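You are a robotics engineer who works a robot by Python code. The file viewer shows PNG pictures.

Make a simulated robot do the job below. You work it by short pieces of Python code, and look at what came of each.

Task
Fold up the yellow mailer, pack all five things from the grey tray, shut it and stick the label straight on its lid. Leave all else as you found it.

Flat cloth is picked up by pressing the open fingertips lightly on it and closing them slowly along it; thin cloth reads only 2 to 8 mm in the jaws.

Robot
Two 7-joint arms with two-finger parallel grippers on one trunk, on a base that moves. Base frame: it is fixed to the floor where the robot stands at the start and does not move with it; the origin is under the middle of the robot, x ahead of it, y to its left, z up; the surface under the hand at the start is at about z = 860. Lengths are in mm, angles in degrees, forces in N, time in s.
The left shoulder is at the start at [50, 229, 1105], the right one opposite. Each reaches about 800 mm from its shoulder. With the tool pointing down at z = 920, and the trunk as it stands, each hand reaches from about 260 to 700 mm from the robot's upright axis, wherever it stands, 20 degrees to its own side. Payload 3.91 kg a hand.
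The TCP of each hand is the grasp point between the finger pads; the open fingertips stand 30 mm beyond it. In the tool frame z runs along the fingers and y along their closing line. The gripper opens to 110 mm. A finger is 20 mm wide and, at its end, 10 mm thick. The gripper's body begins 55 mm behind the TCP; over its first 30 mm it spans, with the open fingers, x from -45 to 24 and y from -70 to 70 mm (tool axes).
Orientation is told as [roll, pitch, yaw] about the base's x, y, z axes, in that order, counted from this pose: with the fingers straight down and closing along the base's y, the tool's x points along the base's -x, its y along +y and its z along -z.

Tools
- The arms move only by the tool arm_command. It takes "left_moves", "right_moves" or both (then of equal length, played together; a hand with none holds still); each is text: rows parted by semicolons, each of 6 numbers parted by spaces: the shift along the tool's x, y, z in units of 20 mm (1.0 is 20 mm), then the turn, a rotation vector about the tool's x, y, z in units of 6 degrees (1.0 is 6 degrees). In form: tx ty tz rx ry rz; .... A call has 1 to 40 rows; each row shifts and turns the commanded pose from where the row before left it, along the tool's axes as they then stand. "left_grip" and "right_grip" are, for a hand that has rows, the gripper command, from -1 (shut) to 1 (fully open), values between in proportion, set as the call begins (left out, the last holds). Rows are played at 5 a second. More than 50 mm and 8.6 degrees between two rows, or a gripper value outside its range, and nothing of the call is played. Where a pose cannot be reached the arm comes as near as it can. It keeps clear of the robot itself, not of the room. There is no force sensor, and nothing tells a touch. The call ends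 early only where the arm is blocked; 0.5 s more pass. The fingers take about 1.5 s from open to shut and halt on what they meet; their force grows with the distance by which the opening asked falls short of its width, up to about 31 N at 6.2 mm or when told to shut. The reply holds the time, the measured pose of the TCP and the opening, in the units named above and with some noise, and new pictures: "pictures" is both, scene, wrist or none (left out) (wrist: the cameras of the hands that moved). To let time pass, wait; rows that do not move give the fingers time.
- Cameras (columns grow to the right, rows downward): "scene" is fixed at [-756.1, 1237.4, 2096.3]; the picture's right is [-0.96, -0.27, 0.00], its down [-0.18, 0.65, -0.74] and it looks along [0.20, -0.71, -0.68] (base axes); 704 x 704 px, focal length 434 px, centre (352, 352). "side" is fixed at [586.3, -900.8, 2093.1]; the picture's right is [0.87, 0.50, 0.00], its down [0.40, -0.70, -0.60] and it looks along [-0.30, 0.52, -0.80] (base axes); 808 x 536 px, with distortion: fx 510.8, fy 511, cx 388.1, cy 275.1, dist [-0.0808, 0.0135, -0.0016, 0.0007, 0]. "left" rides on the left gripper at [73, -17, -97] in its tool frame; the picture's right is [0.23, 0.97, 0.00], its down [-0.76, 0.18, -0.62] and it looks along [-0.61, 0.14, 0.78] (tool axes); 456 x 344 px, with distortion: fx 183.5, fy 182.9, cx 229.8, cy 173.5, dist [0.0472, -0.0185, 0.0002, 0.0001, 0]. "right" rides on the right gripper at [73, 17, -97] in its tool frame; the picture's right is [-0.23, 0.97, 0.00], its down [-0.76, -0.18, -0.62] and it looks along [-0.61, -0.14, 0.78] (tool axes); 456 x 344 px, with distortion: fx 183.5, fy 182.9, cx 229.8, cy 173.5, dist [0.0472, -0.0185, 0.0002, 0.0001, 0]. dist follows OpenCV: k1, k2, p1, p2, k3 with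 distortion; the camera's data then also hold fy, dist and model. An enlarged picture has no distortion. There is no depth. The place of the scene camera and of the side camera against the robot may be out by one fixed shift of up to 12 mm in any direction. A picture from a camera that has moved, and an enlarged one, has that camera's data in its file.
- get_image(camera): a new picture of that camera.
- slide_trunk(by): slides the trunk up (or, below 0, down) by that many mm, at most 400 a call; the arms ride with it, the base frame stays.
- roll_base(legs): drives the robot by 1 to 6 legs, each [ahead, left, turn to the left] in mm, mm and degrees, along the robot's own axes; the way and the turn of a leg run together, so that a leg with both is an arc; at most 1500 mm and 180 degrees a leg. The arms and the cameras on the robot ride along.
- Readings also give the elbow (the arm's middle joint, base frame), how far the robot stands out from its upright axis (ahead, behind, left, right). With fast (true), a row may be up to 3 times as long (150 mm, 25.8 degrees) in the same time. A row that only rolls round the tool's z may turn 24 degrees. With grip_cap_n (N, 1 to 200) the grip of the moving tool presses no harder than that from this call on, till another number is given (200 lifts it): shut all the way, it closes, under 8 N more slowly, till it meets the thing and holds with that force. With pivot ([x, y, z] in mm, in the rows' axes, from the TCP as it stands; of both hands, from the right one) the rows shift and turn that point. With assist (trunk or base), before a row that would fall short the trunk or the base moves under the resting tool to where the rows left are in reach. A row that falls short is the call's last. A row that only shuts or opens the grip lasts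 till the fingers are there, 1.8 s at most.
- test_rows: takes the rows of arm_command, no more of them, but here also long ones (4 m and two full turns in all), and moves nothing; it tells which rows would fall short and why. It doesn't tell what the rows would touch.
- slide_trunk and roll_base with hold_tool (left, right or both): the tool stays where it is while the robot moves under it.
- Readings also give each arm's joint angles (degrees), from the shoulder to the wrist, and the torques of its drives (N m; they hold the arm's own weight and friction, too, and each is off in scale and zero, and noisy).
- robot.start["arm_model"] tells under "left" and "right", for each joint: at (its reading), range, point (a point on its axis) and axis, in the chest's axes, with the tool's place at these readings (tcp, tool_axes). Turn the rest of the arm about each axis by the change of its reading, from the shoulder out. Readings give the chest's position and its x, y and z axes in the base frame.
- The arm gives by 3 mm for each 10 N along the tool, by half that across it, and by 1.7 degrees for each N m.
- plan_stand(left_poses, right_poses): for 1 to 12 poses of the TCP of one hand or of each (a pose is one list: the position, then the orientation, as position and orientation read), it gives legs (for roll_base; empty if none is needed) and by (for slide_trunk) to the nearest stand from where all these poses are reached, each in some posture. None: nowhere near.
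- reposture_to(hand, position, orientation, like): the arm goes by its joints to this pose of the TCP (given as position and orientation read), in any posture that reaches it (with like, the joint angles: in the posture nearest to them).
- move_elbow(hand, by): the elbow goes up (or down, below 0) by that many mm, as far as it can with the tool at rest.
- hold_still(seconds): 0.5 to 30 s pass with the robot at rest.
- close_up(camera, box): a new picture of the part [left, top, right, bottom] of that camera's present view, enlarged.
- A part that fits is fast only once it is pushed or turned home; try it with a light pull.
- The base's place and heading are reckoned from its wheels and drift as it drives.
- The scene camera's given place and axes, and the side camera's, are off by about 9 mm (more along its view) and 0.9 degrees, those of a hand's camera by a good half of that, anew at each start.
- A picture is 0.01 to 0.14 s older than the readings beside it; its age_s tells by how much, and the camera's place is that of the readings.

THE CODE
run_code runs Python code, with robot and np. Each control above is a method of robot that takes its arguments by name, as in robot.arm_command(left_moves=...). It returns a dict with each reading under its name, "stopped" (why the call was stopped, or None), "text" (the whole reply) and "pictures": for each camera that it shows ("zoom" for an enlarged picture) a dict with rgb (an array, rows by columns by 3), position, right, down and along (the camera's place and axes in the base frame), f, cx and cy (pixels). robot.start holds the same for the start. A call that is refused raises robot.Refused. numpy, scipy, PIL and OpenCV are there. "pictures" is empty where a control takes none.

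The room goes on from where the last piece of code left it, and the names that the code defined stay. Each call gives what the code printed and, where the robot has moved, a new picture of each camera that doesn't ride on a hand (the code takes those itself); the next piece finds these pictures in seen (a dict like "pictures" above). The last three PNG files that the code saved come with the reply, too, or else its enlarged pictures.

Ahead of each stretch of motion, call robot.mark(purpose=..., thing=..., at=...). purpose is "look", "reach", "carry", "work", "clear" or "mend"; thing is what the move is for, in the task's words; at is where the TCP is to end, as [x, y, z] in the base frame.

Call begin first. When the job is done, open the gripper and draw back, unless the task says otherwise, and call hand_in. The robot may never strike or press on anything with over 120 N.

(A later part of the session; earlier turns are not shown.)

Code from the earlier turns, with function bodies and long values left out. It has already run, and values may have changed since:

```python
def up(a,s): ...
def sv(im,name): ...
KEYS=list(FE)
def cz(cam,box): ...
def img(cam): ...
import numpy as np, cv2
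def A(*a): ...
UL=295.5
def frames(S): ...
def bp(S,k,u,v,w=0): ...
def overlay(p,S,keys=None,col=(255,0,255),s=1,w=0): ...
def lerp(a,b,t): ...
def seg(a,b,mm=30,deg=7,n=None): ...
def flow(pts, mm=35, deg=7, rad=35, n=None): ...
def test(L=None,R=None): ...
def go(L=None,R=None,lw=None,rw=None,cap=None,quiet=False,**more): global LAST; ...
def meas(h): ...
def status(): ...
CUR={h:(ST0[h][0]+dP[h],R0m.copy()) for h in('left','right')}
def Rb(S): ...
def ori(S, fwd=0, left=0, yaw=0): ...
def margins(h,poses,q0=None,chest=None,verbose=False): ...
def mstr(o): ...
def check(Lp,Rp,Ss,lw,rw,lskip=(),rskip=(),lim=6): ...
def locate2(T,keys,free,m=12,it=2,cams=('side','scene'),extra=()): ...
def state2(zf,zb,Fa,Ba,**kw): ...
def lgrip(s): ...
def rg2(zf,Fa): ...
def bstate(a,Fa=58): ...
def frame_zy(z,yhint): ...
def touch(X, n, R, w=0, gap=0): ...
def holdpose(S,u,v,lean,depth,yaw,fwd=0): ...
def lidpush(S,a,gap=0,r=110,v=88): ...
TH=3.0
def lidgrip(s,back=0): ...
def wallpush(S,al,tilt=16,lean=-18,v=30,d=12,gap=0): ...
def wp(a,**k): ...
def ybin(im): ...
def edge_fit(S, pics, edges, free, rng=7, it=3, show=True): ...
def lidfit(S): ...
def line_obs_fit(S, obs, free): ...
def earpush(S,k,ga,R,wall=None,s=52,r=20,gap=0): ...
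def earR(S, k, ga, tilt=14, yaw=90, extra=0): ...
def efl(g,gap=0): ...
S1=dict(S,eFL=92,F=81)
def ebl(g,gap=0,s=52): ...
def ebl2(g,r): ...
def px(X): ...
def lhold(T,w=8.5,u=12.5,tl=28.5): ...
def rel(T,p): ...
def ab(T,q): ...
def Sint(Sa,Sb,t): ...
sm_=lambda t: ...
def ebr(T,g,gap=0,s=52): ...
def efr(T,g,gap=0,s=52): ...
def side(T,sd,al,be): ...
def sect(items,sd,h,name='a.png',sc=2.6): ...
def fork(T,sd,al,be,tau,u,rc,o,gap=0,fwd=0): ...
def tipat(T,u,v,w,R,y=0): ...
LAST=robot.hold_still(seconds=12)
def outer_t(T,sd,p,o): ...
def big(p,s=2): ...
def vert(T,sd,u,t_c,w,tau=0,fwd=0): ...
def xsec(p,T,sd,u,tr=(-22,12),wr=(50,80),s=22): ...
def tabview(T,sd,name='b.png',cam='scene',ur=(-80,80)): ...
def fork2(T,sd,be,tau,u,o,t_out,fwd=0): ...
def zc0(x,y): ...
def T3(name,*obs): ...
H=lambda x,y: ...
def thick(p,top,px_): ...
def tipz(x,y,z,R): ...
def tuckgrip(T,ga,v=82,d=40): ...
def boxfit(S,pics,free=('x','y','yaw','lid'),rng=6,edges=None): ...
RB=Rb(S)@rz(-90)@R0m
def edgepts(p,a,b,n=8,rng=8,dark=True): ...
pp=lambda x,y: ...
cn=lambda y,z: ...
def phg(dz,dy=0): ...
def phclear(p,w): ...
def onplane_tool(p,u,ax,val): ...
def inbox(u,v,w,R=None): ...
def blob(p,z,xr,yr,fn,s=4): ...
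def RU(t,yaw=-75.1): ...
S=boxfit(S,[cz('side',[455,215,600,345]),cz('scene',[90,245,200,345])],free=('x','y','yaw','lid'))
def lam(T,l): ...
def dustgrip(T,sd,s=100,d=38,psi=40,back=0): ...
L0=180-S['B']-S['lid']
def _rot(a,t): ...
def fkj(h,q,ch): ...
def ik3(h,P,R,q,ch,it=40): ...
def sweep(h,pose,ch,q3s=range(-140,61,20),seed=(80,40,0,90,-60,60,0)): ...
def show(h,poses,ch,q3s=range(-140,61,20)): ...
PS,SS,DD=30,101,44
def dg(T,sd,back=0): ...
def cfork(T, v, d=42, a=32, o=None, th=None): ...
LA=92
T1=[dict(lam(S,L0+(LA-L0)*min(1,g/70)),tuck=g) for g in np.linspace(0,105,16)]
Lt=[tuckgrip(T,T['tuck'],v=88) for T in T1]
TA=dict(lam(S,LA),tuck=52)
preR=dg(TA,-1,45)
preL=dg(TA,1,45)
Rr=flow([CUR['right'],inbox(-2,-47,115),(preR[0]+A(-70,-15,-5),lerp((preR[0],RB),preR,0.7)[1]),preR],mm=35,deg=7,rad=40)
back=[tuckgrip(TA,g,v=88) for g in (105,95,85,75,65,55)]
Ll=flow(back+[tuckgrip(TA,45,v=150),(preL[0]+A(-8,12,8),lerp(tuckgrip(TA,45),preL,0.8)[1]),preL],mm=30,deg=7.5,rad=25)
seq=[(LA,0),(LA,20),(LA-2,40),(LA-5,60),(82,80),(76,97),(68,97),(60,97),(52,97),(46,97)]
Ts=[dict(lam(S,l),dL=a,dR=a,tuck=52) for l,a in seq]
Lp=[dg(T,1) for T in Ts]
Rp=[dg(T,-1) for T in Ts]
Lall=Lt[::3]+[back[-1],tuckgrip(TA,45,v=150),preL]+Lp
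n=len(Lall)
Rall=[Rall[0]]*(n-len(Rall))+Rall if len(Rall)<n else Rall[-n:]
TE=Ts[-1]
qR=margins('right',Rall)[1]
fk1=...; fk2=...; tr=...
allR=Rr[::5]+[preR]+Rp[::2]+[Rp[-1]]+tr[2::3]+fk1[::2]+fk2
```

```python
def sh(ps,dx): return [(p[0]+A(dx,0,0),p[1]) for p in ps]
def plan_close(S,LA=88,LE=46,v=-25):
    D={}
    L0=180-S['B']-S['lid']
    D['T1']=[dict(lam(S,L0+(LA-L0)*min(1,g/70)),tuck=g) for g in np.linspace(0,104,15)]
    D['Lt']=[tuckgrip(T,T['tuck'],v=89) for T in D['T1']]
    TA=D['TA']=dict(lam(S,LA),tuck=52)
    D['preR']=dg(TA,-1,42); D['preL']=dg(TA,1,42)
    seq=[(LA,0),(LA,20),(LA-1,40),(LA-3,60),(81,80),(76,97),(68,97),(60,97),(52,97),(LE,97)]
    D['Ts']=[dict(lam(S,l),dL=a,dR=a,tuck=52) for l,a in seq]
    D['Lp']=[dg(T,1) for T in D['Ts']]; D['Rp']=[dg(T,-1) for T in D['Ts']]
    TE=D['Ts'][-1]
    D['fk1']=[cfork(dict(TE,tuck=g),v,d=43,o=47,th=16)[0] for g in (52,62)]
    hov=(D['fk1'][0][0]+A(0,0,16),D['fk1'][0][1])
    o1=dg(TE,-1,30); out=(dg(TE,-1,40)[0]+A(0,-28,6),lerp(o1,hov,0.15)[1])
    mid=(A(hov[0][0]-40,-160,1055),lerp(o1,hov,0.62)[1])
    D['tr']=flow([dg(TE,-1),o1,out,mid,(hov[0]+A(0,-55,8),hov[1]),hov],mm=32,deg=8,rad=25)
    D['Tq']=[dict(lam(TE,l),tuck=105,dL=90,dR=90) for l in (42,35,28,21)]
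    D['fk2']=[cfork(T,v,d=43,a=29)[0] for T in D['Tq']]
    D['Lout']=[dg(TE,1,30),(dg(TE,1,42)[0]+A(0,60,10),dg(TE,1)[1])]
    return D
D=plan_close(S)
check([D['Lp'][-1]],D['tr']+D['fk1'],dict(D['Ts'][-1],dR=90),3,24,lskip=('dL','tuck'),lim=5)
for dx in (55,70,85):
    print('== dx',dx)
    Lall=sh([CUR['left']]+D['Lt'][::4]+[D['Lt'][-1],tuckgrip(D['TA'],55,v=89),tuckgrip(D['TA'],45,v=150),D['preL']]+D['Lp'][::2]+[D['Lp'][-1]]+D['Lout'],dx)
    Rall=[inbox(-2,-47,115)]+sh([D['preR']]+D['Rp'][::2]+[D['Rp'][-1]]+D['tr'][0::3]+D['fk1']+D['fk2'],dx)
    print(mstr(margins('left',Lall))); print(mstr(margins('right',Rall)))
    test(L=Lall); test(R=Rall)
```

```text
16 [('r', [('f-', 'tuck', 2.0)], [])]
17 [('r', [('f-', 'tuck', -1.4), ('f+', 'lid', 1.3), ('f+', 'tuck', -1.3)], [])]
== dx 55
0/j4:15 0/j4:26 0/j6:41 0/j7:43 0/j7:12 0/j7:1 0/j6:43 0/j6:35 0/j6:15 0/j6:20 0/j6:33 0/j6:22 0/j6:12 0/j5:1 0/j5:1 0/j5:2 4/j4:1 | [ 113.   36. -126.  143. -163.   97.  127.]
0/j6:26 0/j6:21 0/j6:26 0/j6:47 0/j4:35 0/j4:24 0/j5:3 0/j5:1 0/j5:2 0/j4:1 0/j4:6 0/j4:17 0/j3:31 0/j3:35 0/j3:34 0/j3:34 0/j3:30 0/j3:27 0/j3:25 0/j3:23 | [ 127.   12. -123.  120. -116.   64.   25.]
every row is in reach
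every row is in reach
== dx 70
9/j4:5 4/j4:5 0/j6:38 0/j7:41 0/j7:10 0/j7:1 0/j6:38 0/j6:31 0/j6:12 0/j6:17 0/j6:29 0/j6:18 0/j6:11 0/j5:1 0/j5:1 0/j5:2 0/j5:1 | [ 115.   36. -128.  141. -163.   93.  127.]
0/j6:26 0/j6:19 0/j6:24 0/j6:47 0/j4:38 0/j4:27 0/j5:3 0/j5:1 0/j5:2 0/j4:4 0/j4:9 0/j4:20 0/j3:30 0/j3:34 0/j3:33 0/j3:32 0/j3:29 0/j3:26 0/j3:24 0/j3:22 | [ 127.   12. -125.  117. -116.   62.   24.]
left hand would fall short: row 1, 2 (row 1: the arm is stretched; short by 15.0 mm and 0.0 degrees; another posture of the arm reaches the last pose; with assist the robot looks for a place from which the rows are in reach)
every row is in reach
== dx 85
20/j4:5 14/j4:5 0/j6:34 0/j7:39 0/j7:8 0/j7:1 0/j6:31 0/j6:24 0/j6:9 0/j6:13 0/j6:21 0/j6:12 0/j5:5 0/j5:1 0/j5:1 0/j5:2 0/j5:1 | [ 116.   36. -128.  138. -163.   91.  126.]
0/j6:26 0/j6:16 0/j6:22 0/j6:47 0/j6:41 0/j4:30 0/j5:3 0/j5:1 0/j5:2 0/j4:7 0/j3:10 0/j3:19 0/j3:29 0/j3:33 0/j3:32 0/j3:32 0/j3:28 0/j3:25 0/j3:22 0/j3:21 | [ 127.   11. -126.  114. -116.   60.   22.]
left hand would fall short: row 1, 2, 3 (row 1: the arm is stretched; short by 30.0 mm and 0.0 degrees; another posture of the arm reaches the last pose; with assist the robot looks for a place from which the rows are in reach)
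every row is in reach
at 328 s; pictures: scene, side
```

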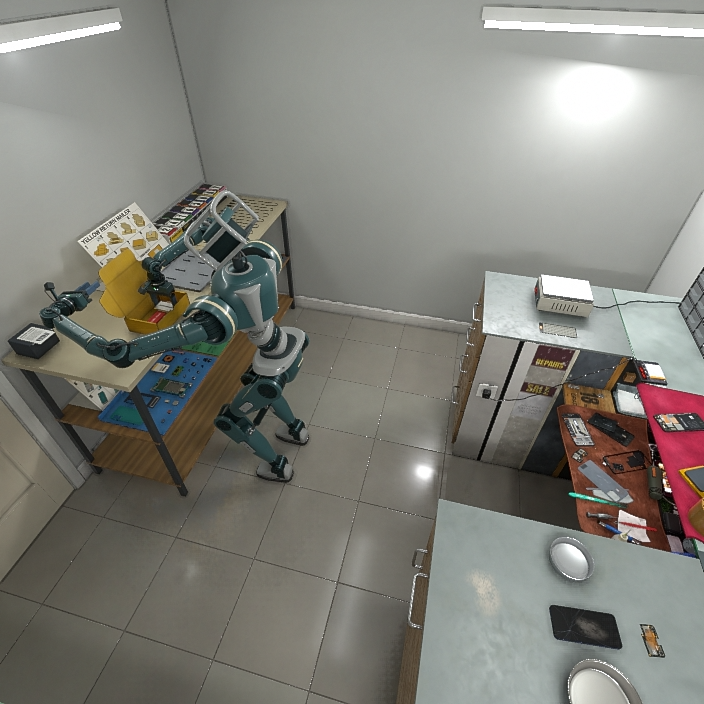

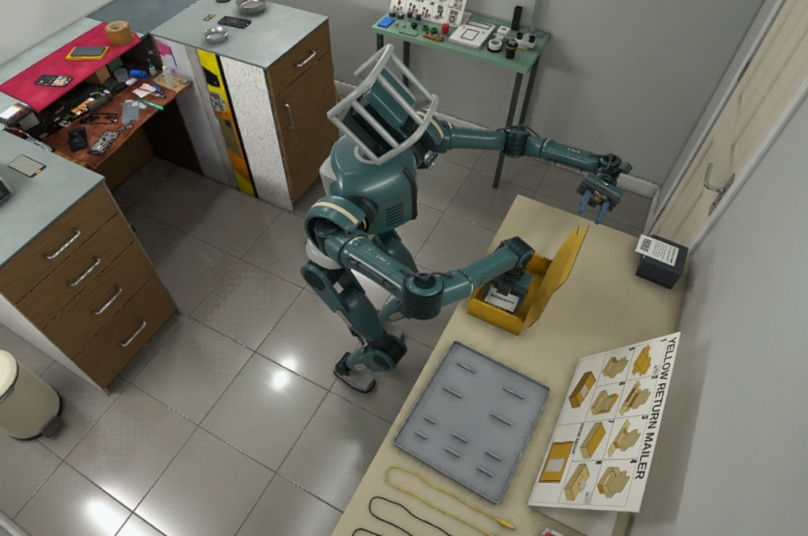

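```python
preR=D['preR']
Rr=flow([CUR['right'],inbox(-3,-49,118),(preR[0]+A(-62,-12,-12),lerp((preR[0],RB),preR,0.7)[1]),preR],mm=35,deg=7,rad=40)
check(None,Rr,S,40,98); check(D['Lt'],[preR],D['T1'],3,30,lskip=('tuck',),lim=8)
robot.mark(purpose='clear',thing='warranty card',at=list(map(float,Rr[2][0])))
go(R=[CUR['right']],rw=98,quiet=True)
robot.mark(purpose='reach',thing='right dust flap of the mailer',at=list(map(float,preR[0])))
go(R=Rr)
a=cz('side',[455,215,600,345]); b=cz('scene',[90,245,200,345])
sv(up(a['rgb'],1.4),'/tmp/a.png'); sv(up(b['rgb'],1.4),'/tmp/b.png')
pR0=img('right'); pL0=img('left'); sv(np.hstack([overlay(pL0,S,['lid','tuck','dL','dR'],s=1.6),overlay(pR0,S,['lid','tuck','dL','dR','sR','sL'],s=1.6)]),'/tmp/c.png')
print({k:v for k,v in LAST.items() if 'base' in k})
```

```text
14 [('l', [('body', 'dL', 4.0)], [])]
left at [ 594.5  175.5 1117. ] [  90.1   76.4 -178.7] off [0.3 1.7 2.2] [-0.  0.  0.] w 40.1 q [ 76  38 -58  56 -25  77 -63] tq [18.03, 1.12, 4.35, 3.76, 1.24, -0.22, 0.03]
right at [ 550.5 -189.3 1095. ] [  2.   30.  -87.5] off [-1.4 -3.2  0.2] [0.  0.3 0.4] w 98.3 q [105  40 -86  70 -59  89 -58] tq [12.96, -1.14, 5.57, -0.91, 0.31, -0.37, -0.02]
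t 330.8 chest [-0.5, -1.0, 1106.1]
{}
at 331 s; pictures: scene, side, a.png, b.png, c.png
```

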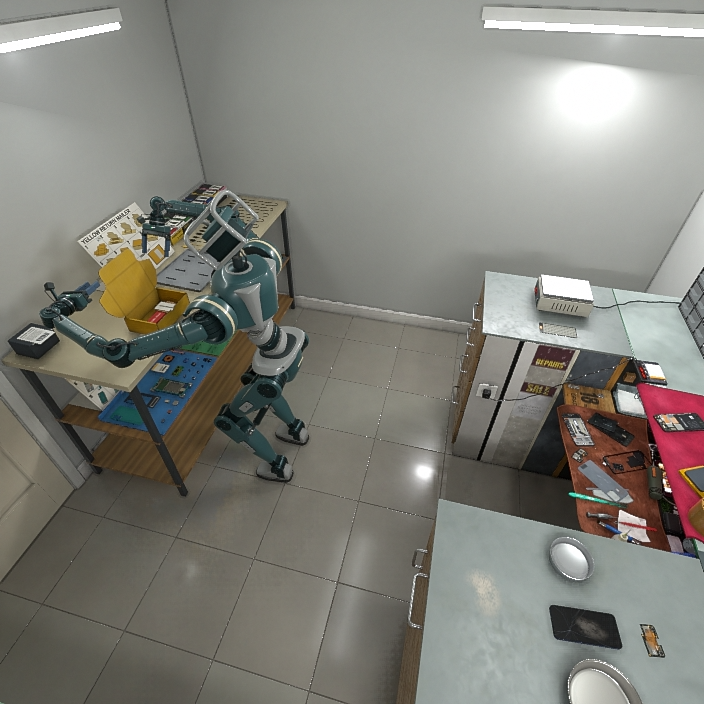

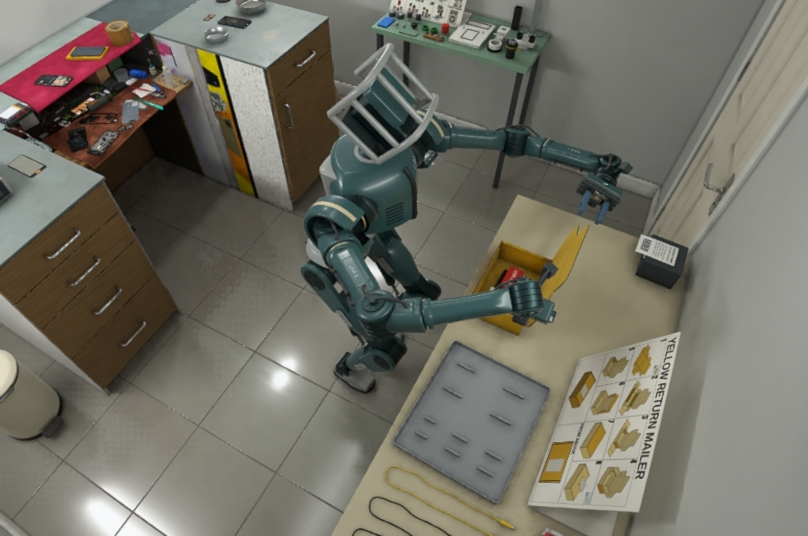

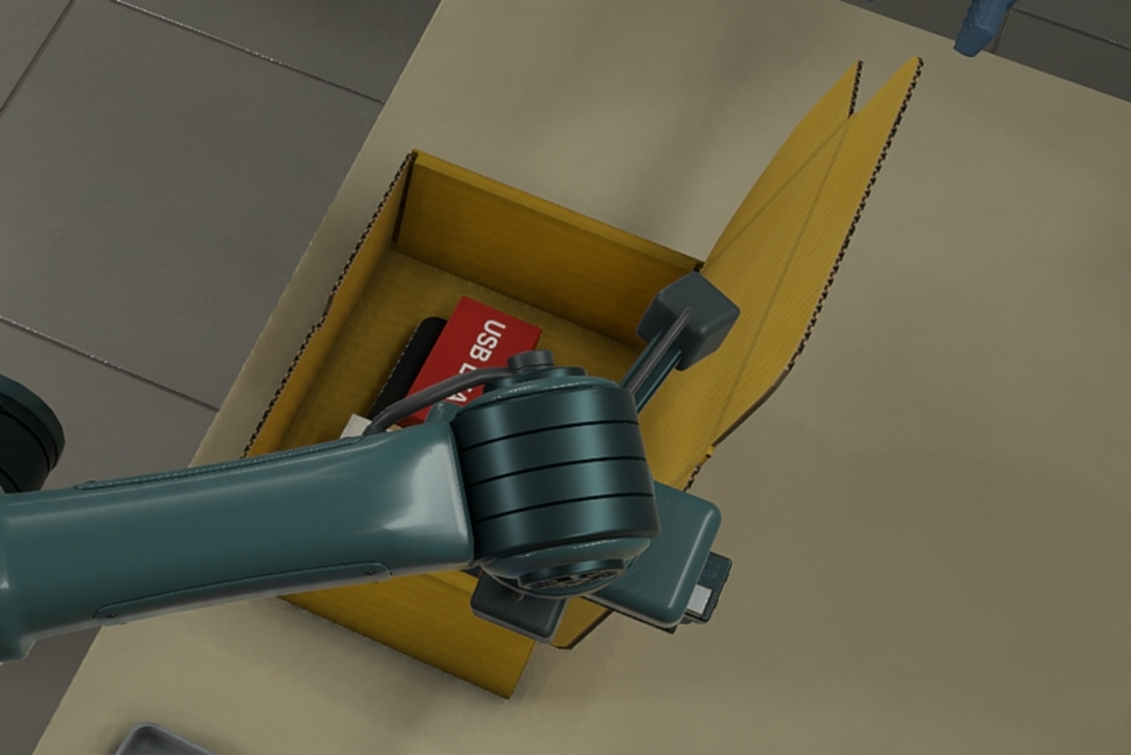

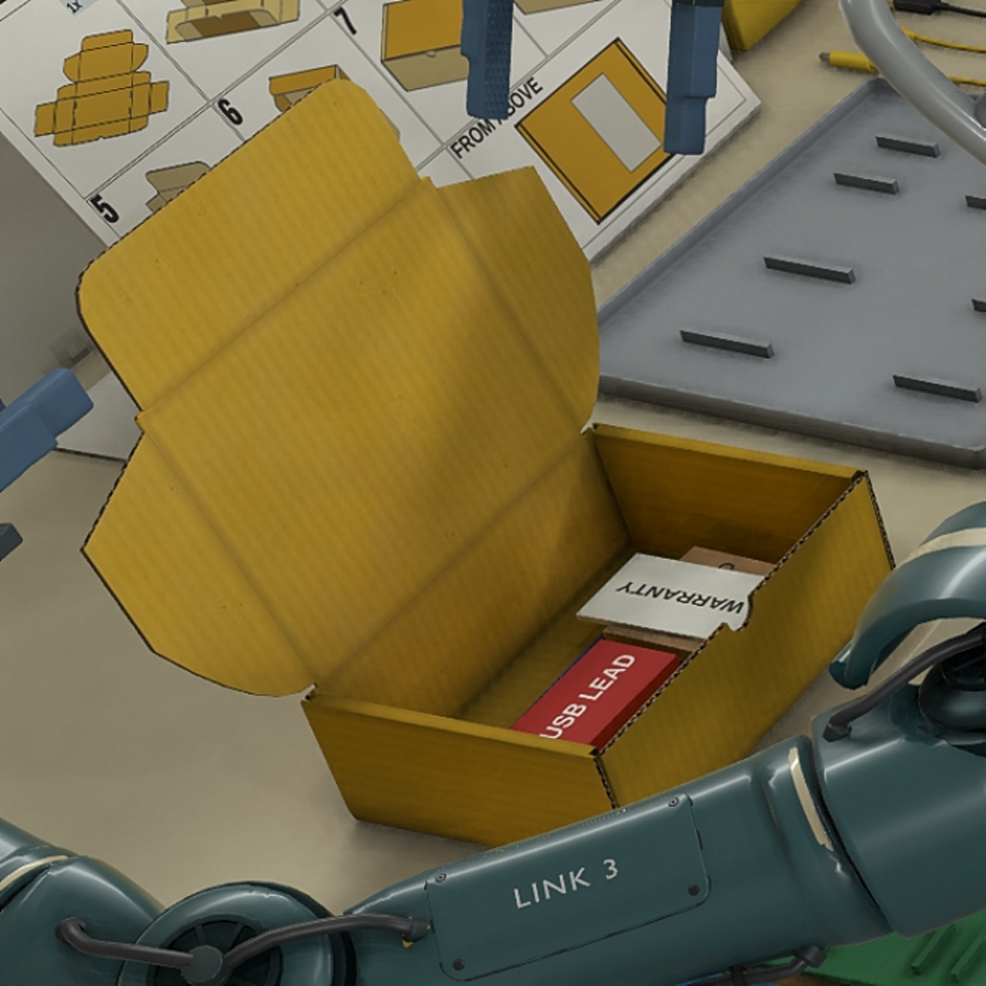

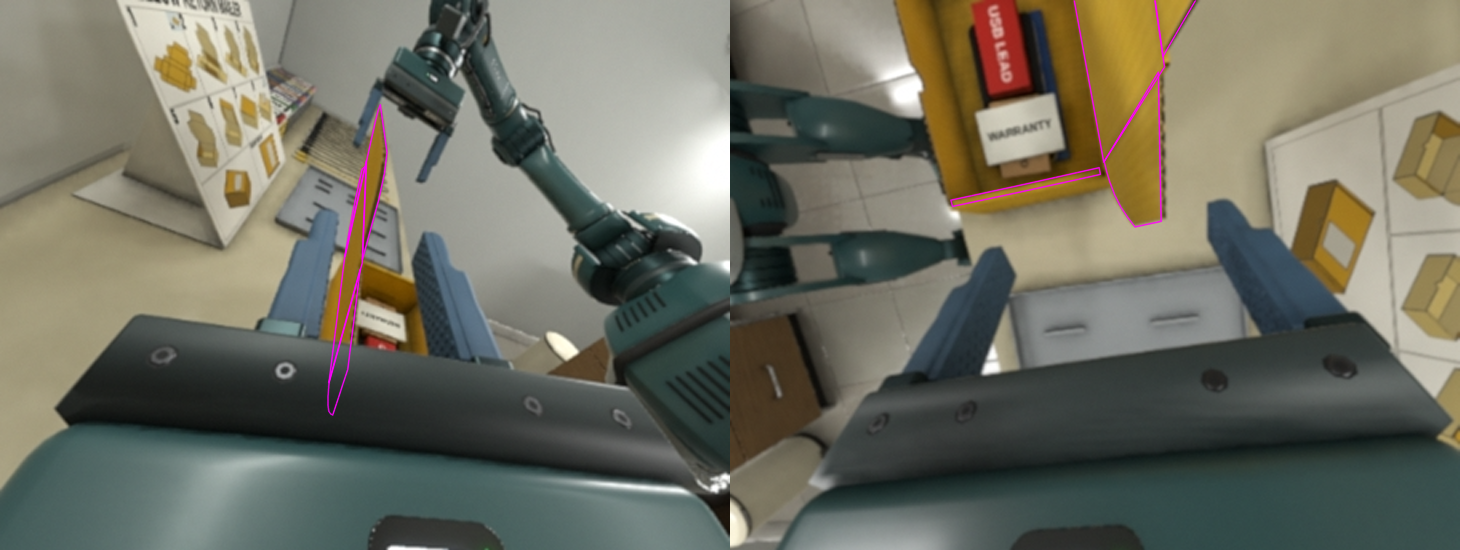

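```python
m0={h:meas(h) for h in ('left','right')}
ref_s=cz('side',[560,160,640,230]); ref_c=cz('scene',[50,265,130,330])
robot.mark(purpose='reach',thing='lid of the mailer',at=list(map(float,CUR['left'][0])))
LAST=robot.roll_base(legs=[[-55,0,0]],hold_tool='both')
print(LAST['stopped']); print(LAST['text'][:900]); status()
pR1=img('right'); pL1=img('left'); sv(np.hstack([overlay(pL1,S,['lid','tuck','dL','dR'],s=1.6),overlay(pR1,S,['lid','tuck','dL','dR','sR','sL'],s=1.6)]),'/tmp/c.png')
s2=cz('side',[560,160,640,230]); c2=cz('scene',[50,265,130,330])
sv(np.hstack([ref_s['rgb'],s2['rgb']]),'/tmp/a.png'); sv(np.hstack([ref_c['rgb'],c2['rgb']]),'/tmp/b.png')
```

```text
None
clock: 332.6
left_position: [595.3, 174.9, 1113.5]
left_orientation: [90.1, 76.4, -178.7]
left_width: 40.1
left_joint angles: [87.3, 18.6, -59.9, 13.6, -28.7, 95.5, -72.3]
left_joint torques: [20.41, 0.97, 1.92, 5.03, 1.39, -0.08, 0.06]
left_elbow: [294.9, 310.0, 1100.9]
right_position: [552.2, -189.3, 1094.6]
right_orientation: [2.0, 30.0, -87.6]
right_width: 98.3
right_joint angles: [104.0, 28.4, -86.4, 46.6, -60.0, 93.9, -68.1]
right_joint torques: [15.91, -0.42, 4.84, -0.33, 0.41, -0.28, 0.03]
right_elbow: [269.2, -358.2, 1176.2]
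trunk travel left (down, up): [-327.0, 176.0]
robot x, y, heading: [-57.0, -0.2, -0.2]
stands out: [709.0, 295.0, 400.0, 417.0]
chest position: [-54.0, -1.6, 1107.1]
chest axes: [[1.0, 0.0001, -0.0003], [-0.0001, 1.0, -0.0001], [0.0003, 0.0001, 1.0]]
left at [ 595.3  174.9 1113.5] [  90.1   76.4 -178.7] off [ 1.1  1.1 -1.3] [-0.  0.  0.] w 40.1 q [ 87  19 -60  14 -29  96 -72] tq [20.41, 0.97, 1.92, 5.03, 1.39, -0.08, 0.06]
right at [ 552.2 -189.3 1094.6] [  2.   30.  -87.6] off [ 0.3 -3.2 -0.2] [0.  0.3 0.3] w 98.3 q [104  28 -86  47 -60  94 -68] tq [15.91, -0.42, 4.84, -0.33, 0.41, -0.28, 0.03]
t 332.6 chest [-54.0, -1.6, 1107.1]
at 333 s; pictures: scene, side, c.png, a.png, b.png
```

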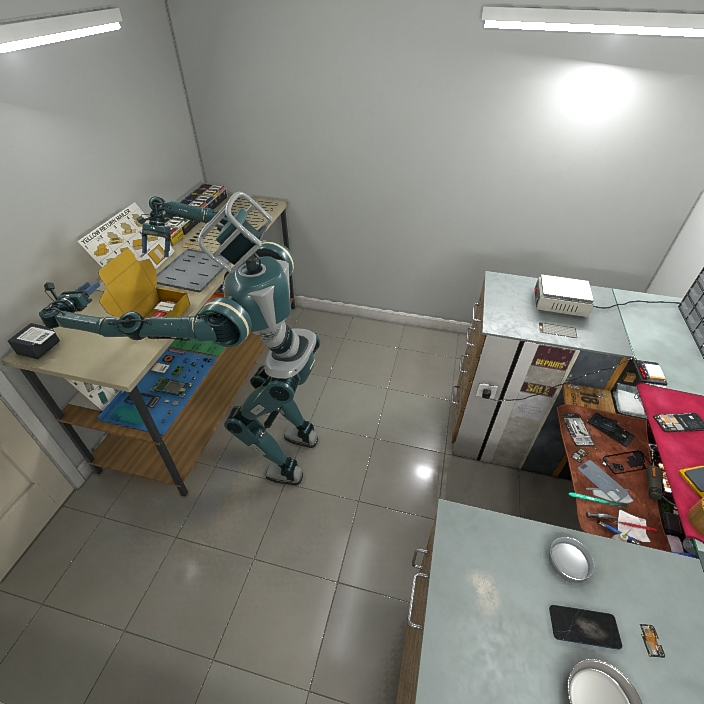

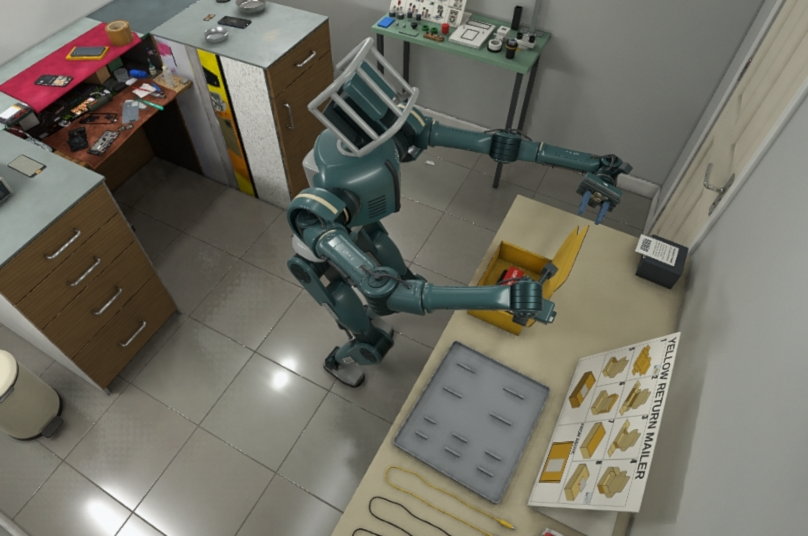

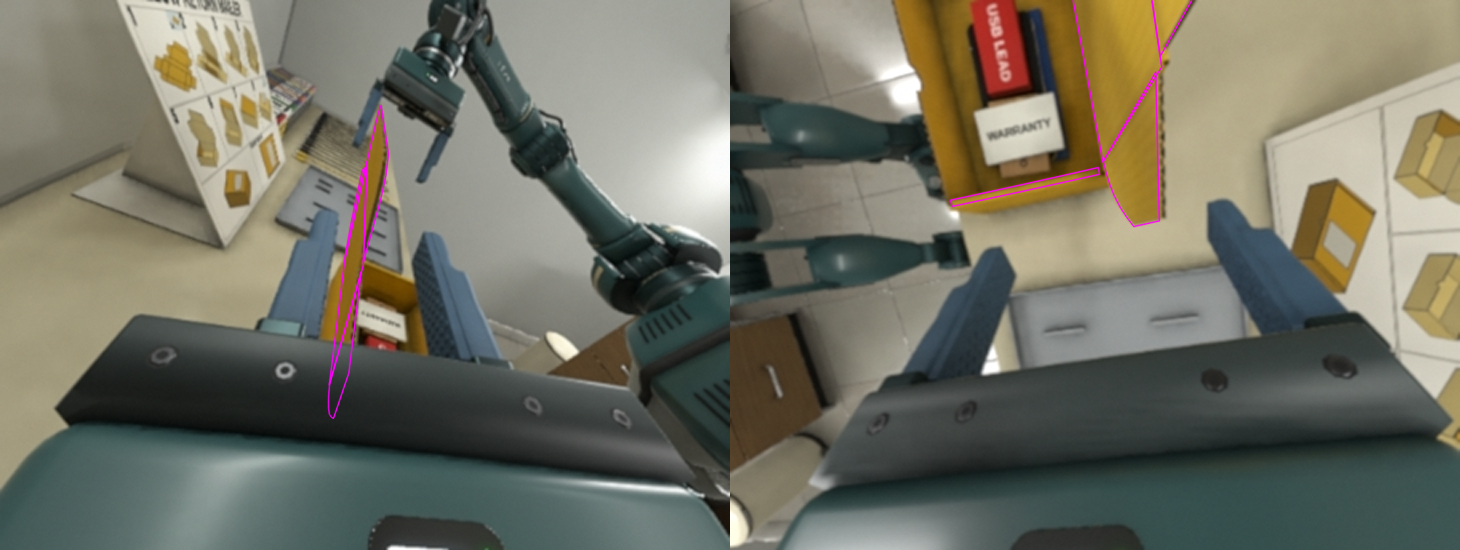

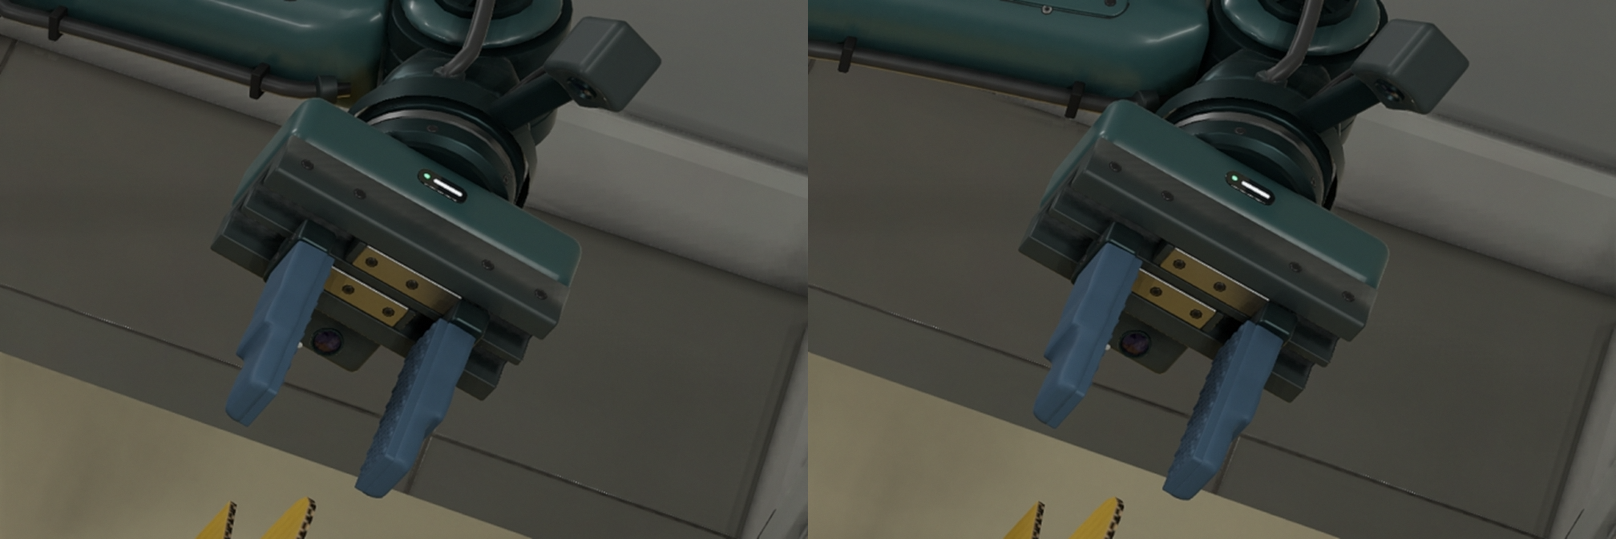

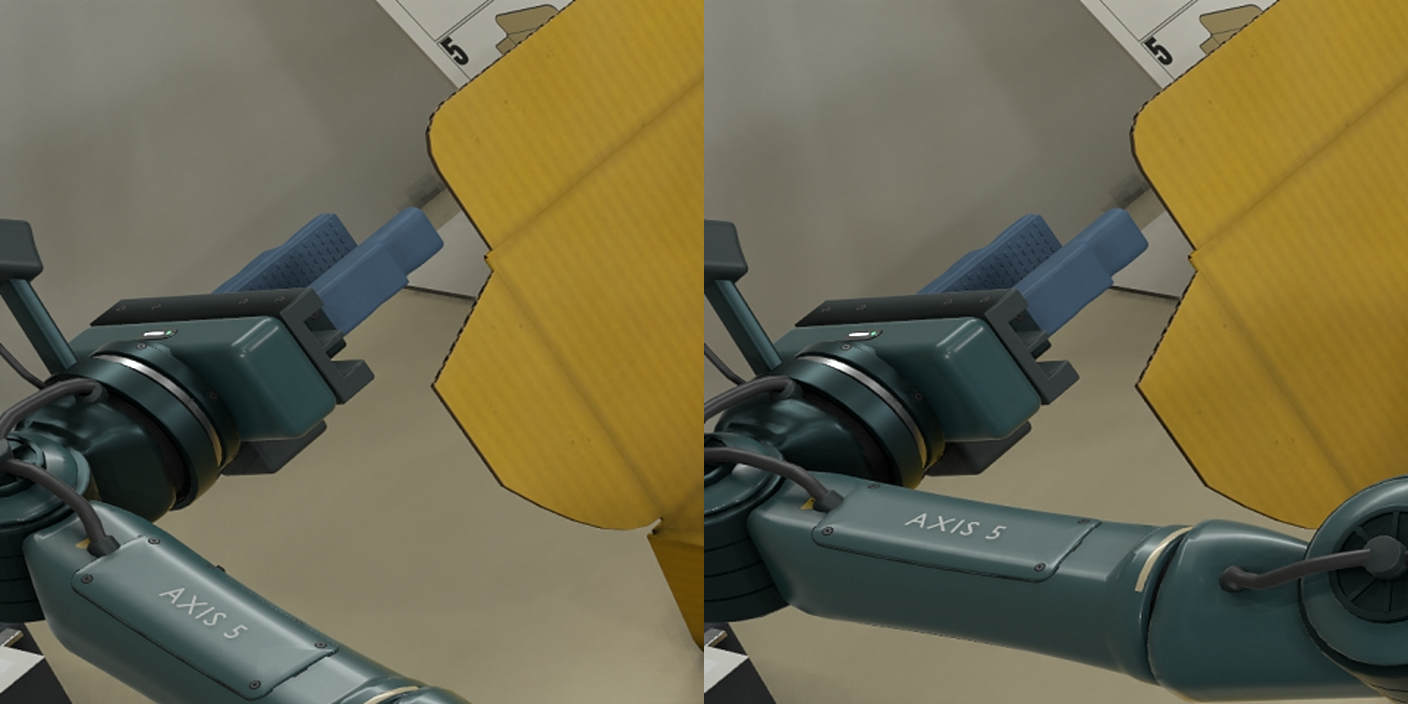

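```python
CH=A(-54,-1.6,1107); S['x']+=0.8
LA=88
T1=[dict(lam(S,L0+(LA-L0)*min(1,g/70)),tuck=g) for g in np.linspace(0,98,14)]
Lt=[tuckgrip(T,T['tuck'],v=88) for T in T1]
robot.mark(purpose='reach',thing='tuck flap of the mailer',at=list(map(float,Lt[0][0])))
go(L=seg(CUR['left'],Lt[0],mm=20),lw=30,quiet=True)
go(L=[Lt[0]],lw=0,cap=25)
pL1=img('left'); sv(overlay(pL1,S,['lid','tuck','dL','dR'],s=2.4),'/tmp/c.png')
sv(overlay(cz('scene',[70,245,170,345]),S,['lid','tuck','dL','dR'],s=1.3),'/tmp/b.png')
test(L=Lt[1:])
```

```text
left at [ 596.   119.1 1116.1] [  90.2   76.4 -178.6] off [-0.5 -0.7  1.3] [-0.   0.1  0.1] w 1.9 q [ 84  19 -59  26 -29  85 -69] tq [20.53, -0.08, 2.66, 3.99, 1.2, 0.0, 0.0]
right at [ 551.8 -189.4 1094.8] [  2.2  29.9 -87.5] off [-0.1 -3.3  0. ] [-0.1  0.1  0.3] w 98.3 q [104  28 -86  47 -60  94 -68] tq [15.49, -1.01, 4.55, -0.69, 0.46, -0.24, 0.02]
t 334.8 chest [-54.4, -1.7, 1107.2]
every row is in reach
at 335 s; pictures: scene, side, c.png, b.png
```

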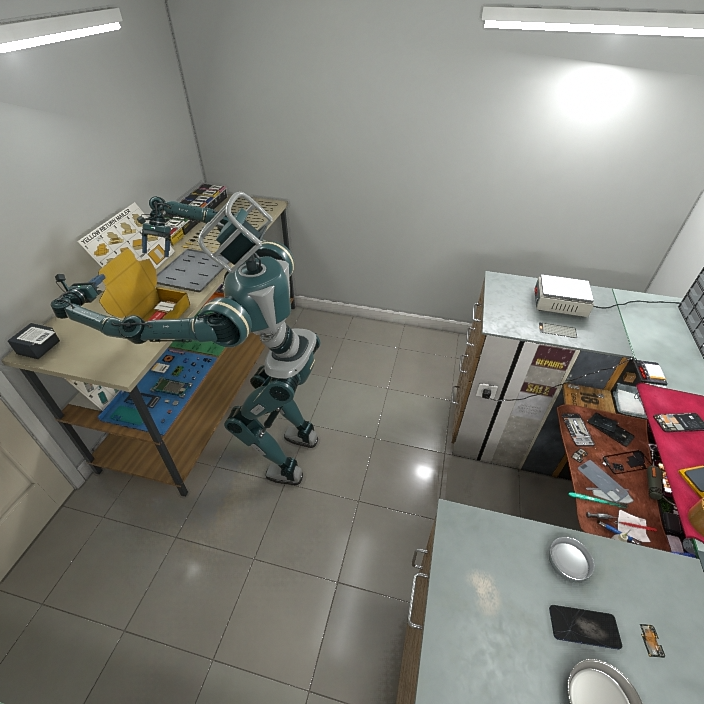

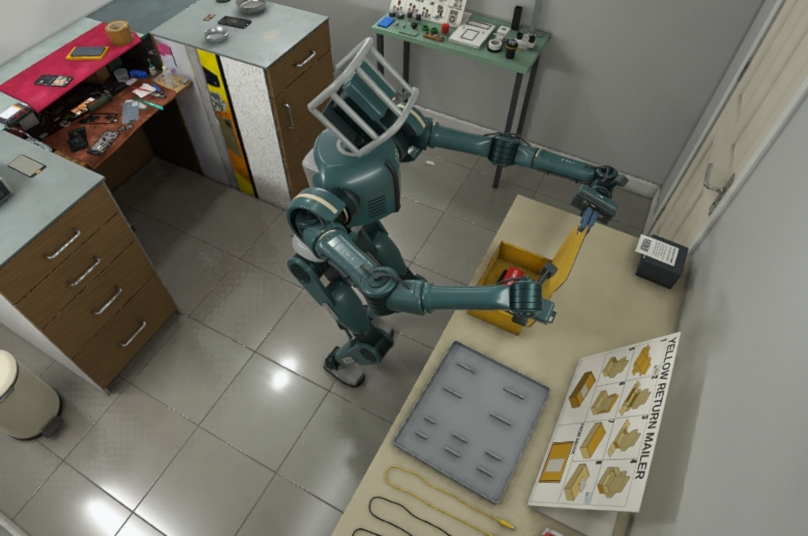

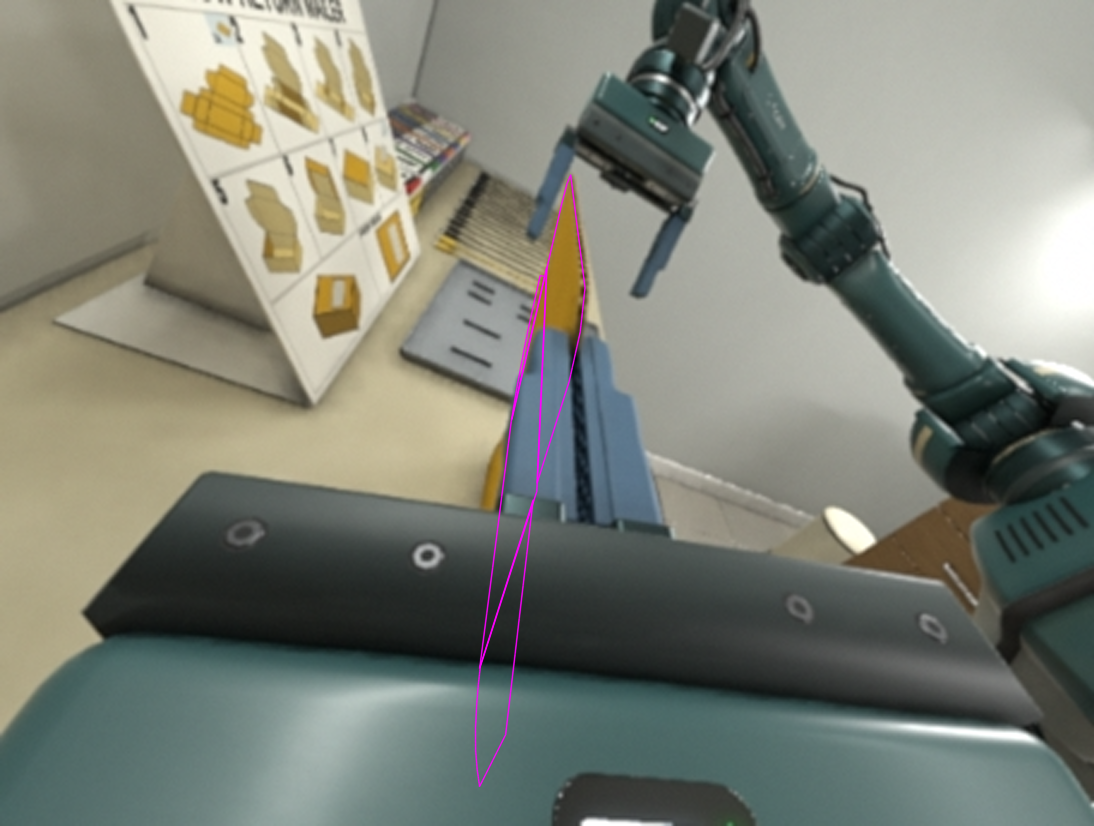

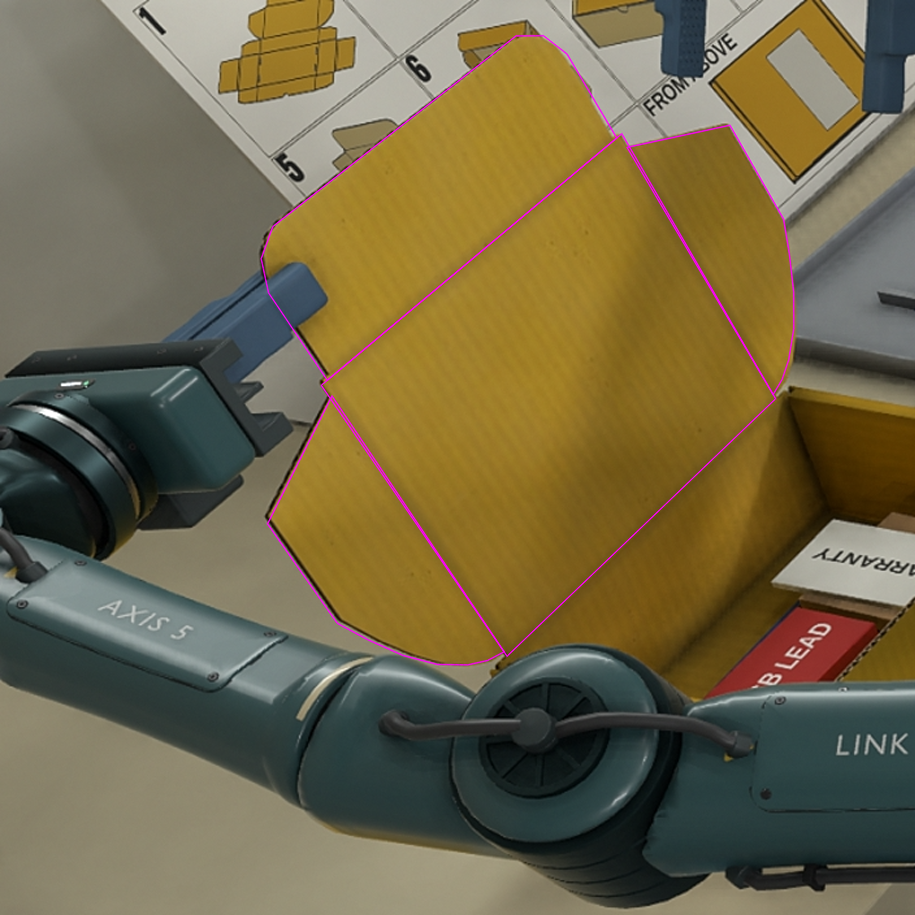

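```python
robot.mark(purpose='work',thing='tuck flap of the mailer',at=list(map(float,Lt[-1][0])))
go(L=Lt[1:],R=[CUR['right']],rw=32)
S1=T1[-1]
a=cz('side',[455,215,600,345]); b=cz('scene',[90,245,200,345])
KEYS=['lid','tuck','dL','dR','F','sL','sR']
sv(overlay(a,S1,KEYS,s=1.4),'/tmp/a.png'); sv(overlay(b,S1,KEYS,s=1.4),'/tmp/b.png')
sv(np.hstack([overlay(img('left'),S1,KEYS,s=1.7),overlay(img('right'),S1,KEYS,s=1.7)]),'/tmp/c.png')
```

```text
Traceback (most recent call last):
  File "code167", line 2, in <module>
    go(L=Lt[1:],R=[CUR['right']],rw=32)
    ~~^^^^^^^^^^^^^^^^^^^^^^^^^^^^^^^^^
Refused: row 1 steps farther than a row can; nothing moved
at 335 s; pictures: scene, side
```

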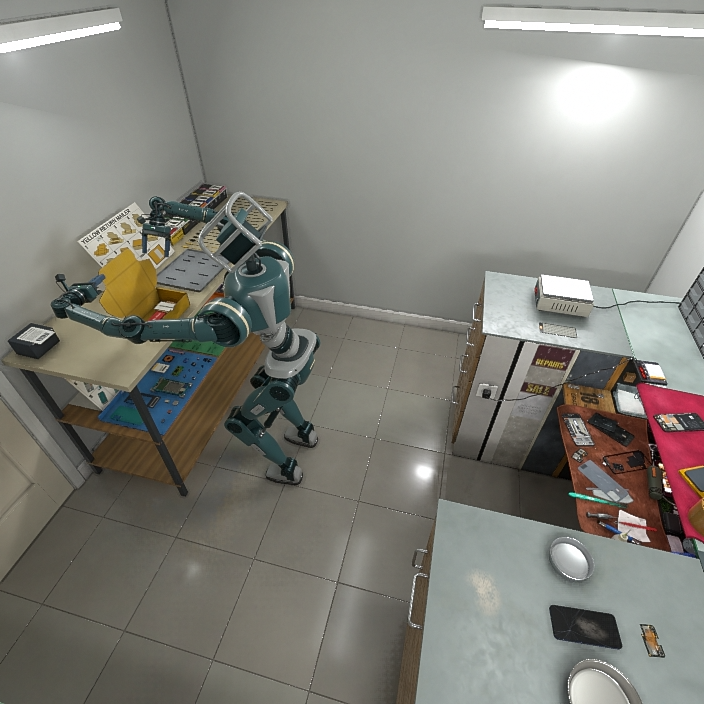

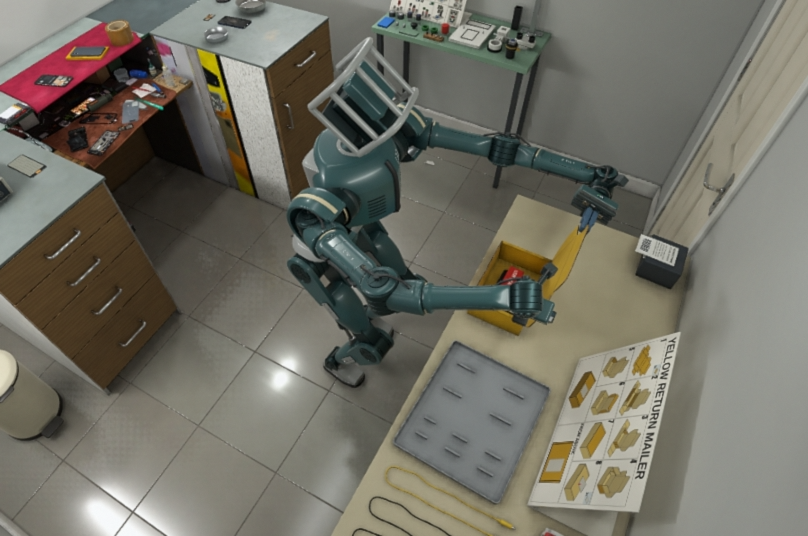

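```python
assert np.linalg.norm(CUR['left'][0]-Lt[0][0])<0.2, CUR['left']
T1=[dict(lam(S,L0+(LA-L0)*min(1,g/80)),tuck=g) for g in np.linspace(0,98,17)]
Lt=[tuckgrip(T,T['tuck'],v=88) for T in T1]
robot.mark(purpose='work',thing='tuck flap of the mailer',at=list(map(float,Lt[-1][0])))
go(L=Lt[1:],R=[CUR['right']],rw=32)
S1=T1[-1]
a=cz('side',[455,215,600,345]); b=cz('scene',[90,245,200,345])
KEYS=['lid','tuck','dL','dR','F','sL','sR']
sv(overlay(a,S1,KEYS,s=1.4),'/tmp/a.png'); sv(overlay(b,S1,KEYS,s=1.4),'/tmp/b.png')
sv(np.hstack([overlay(img('left'),S1,KEYS,s=1.7),overlay(img('right'),S1,KEYS,s=1.7)]),'/tmp/c.png')
```

```text
left at [ 507.2  117.3 1075.3] [-90.  -10.2   1.4] off [-0.8 -0.8  2.3] [ 0.  -0.2  0.3] w 1.9 q [  58   34  -38   73  -44   70 -169] tq [14.52, 2.27, 3.32, 3.83, 0.19, -0.18, -0.03]
right at [ 550.8 -189.1 1094.9] [  2.4  30.1 -87.4] off [-1.1 -3.   0.1] [ 0.1 -0.1  0.3] w 34.4 q [104  29 -86  47 -60  94 -68] tq [15.39, -1.35, 4.76, -0.63, 0.45, -0.24, 0.02]
t 338.4 chest [-54.9, -0.6, 1107.5]
at 338 s; pictures: scene, side, a.png, b.png, c.png
```

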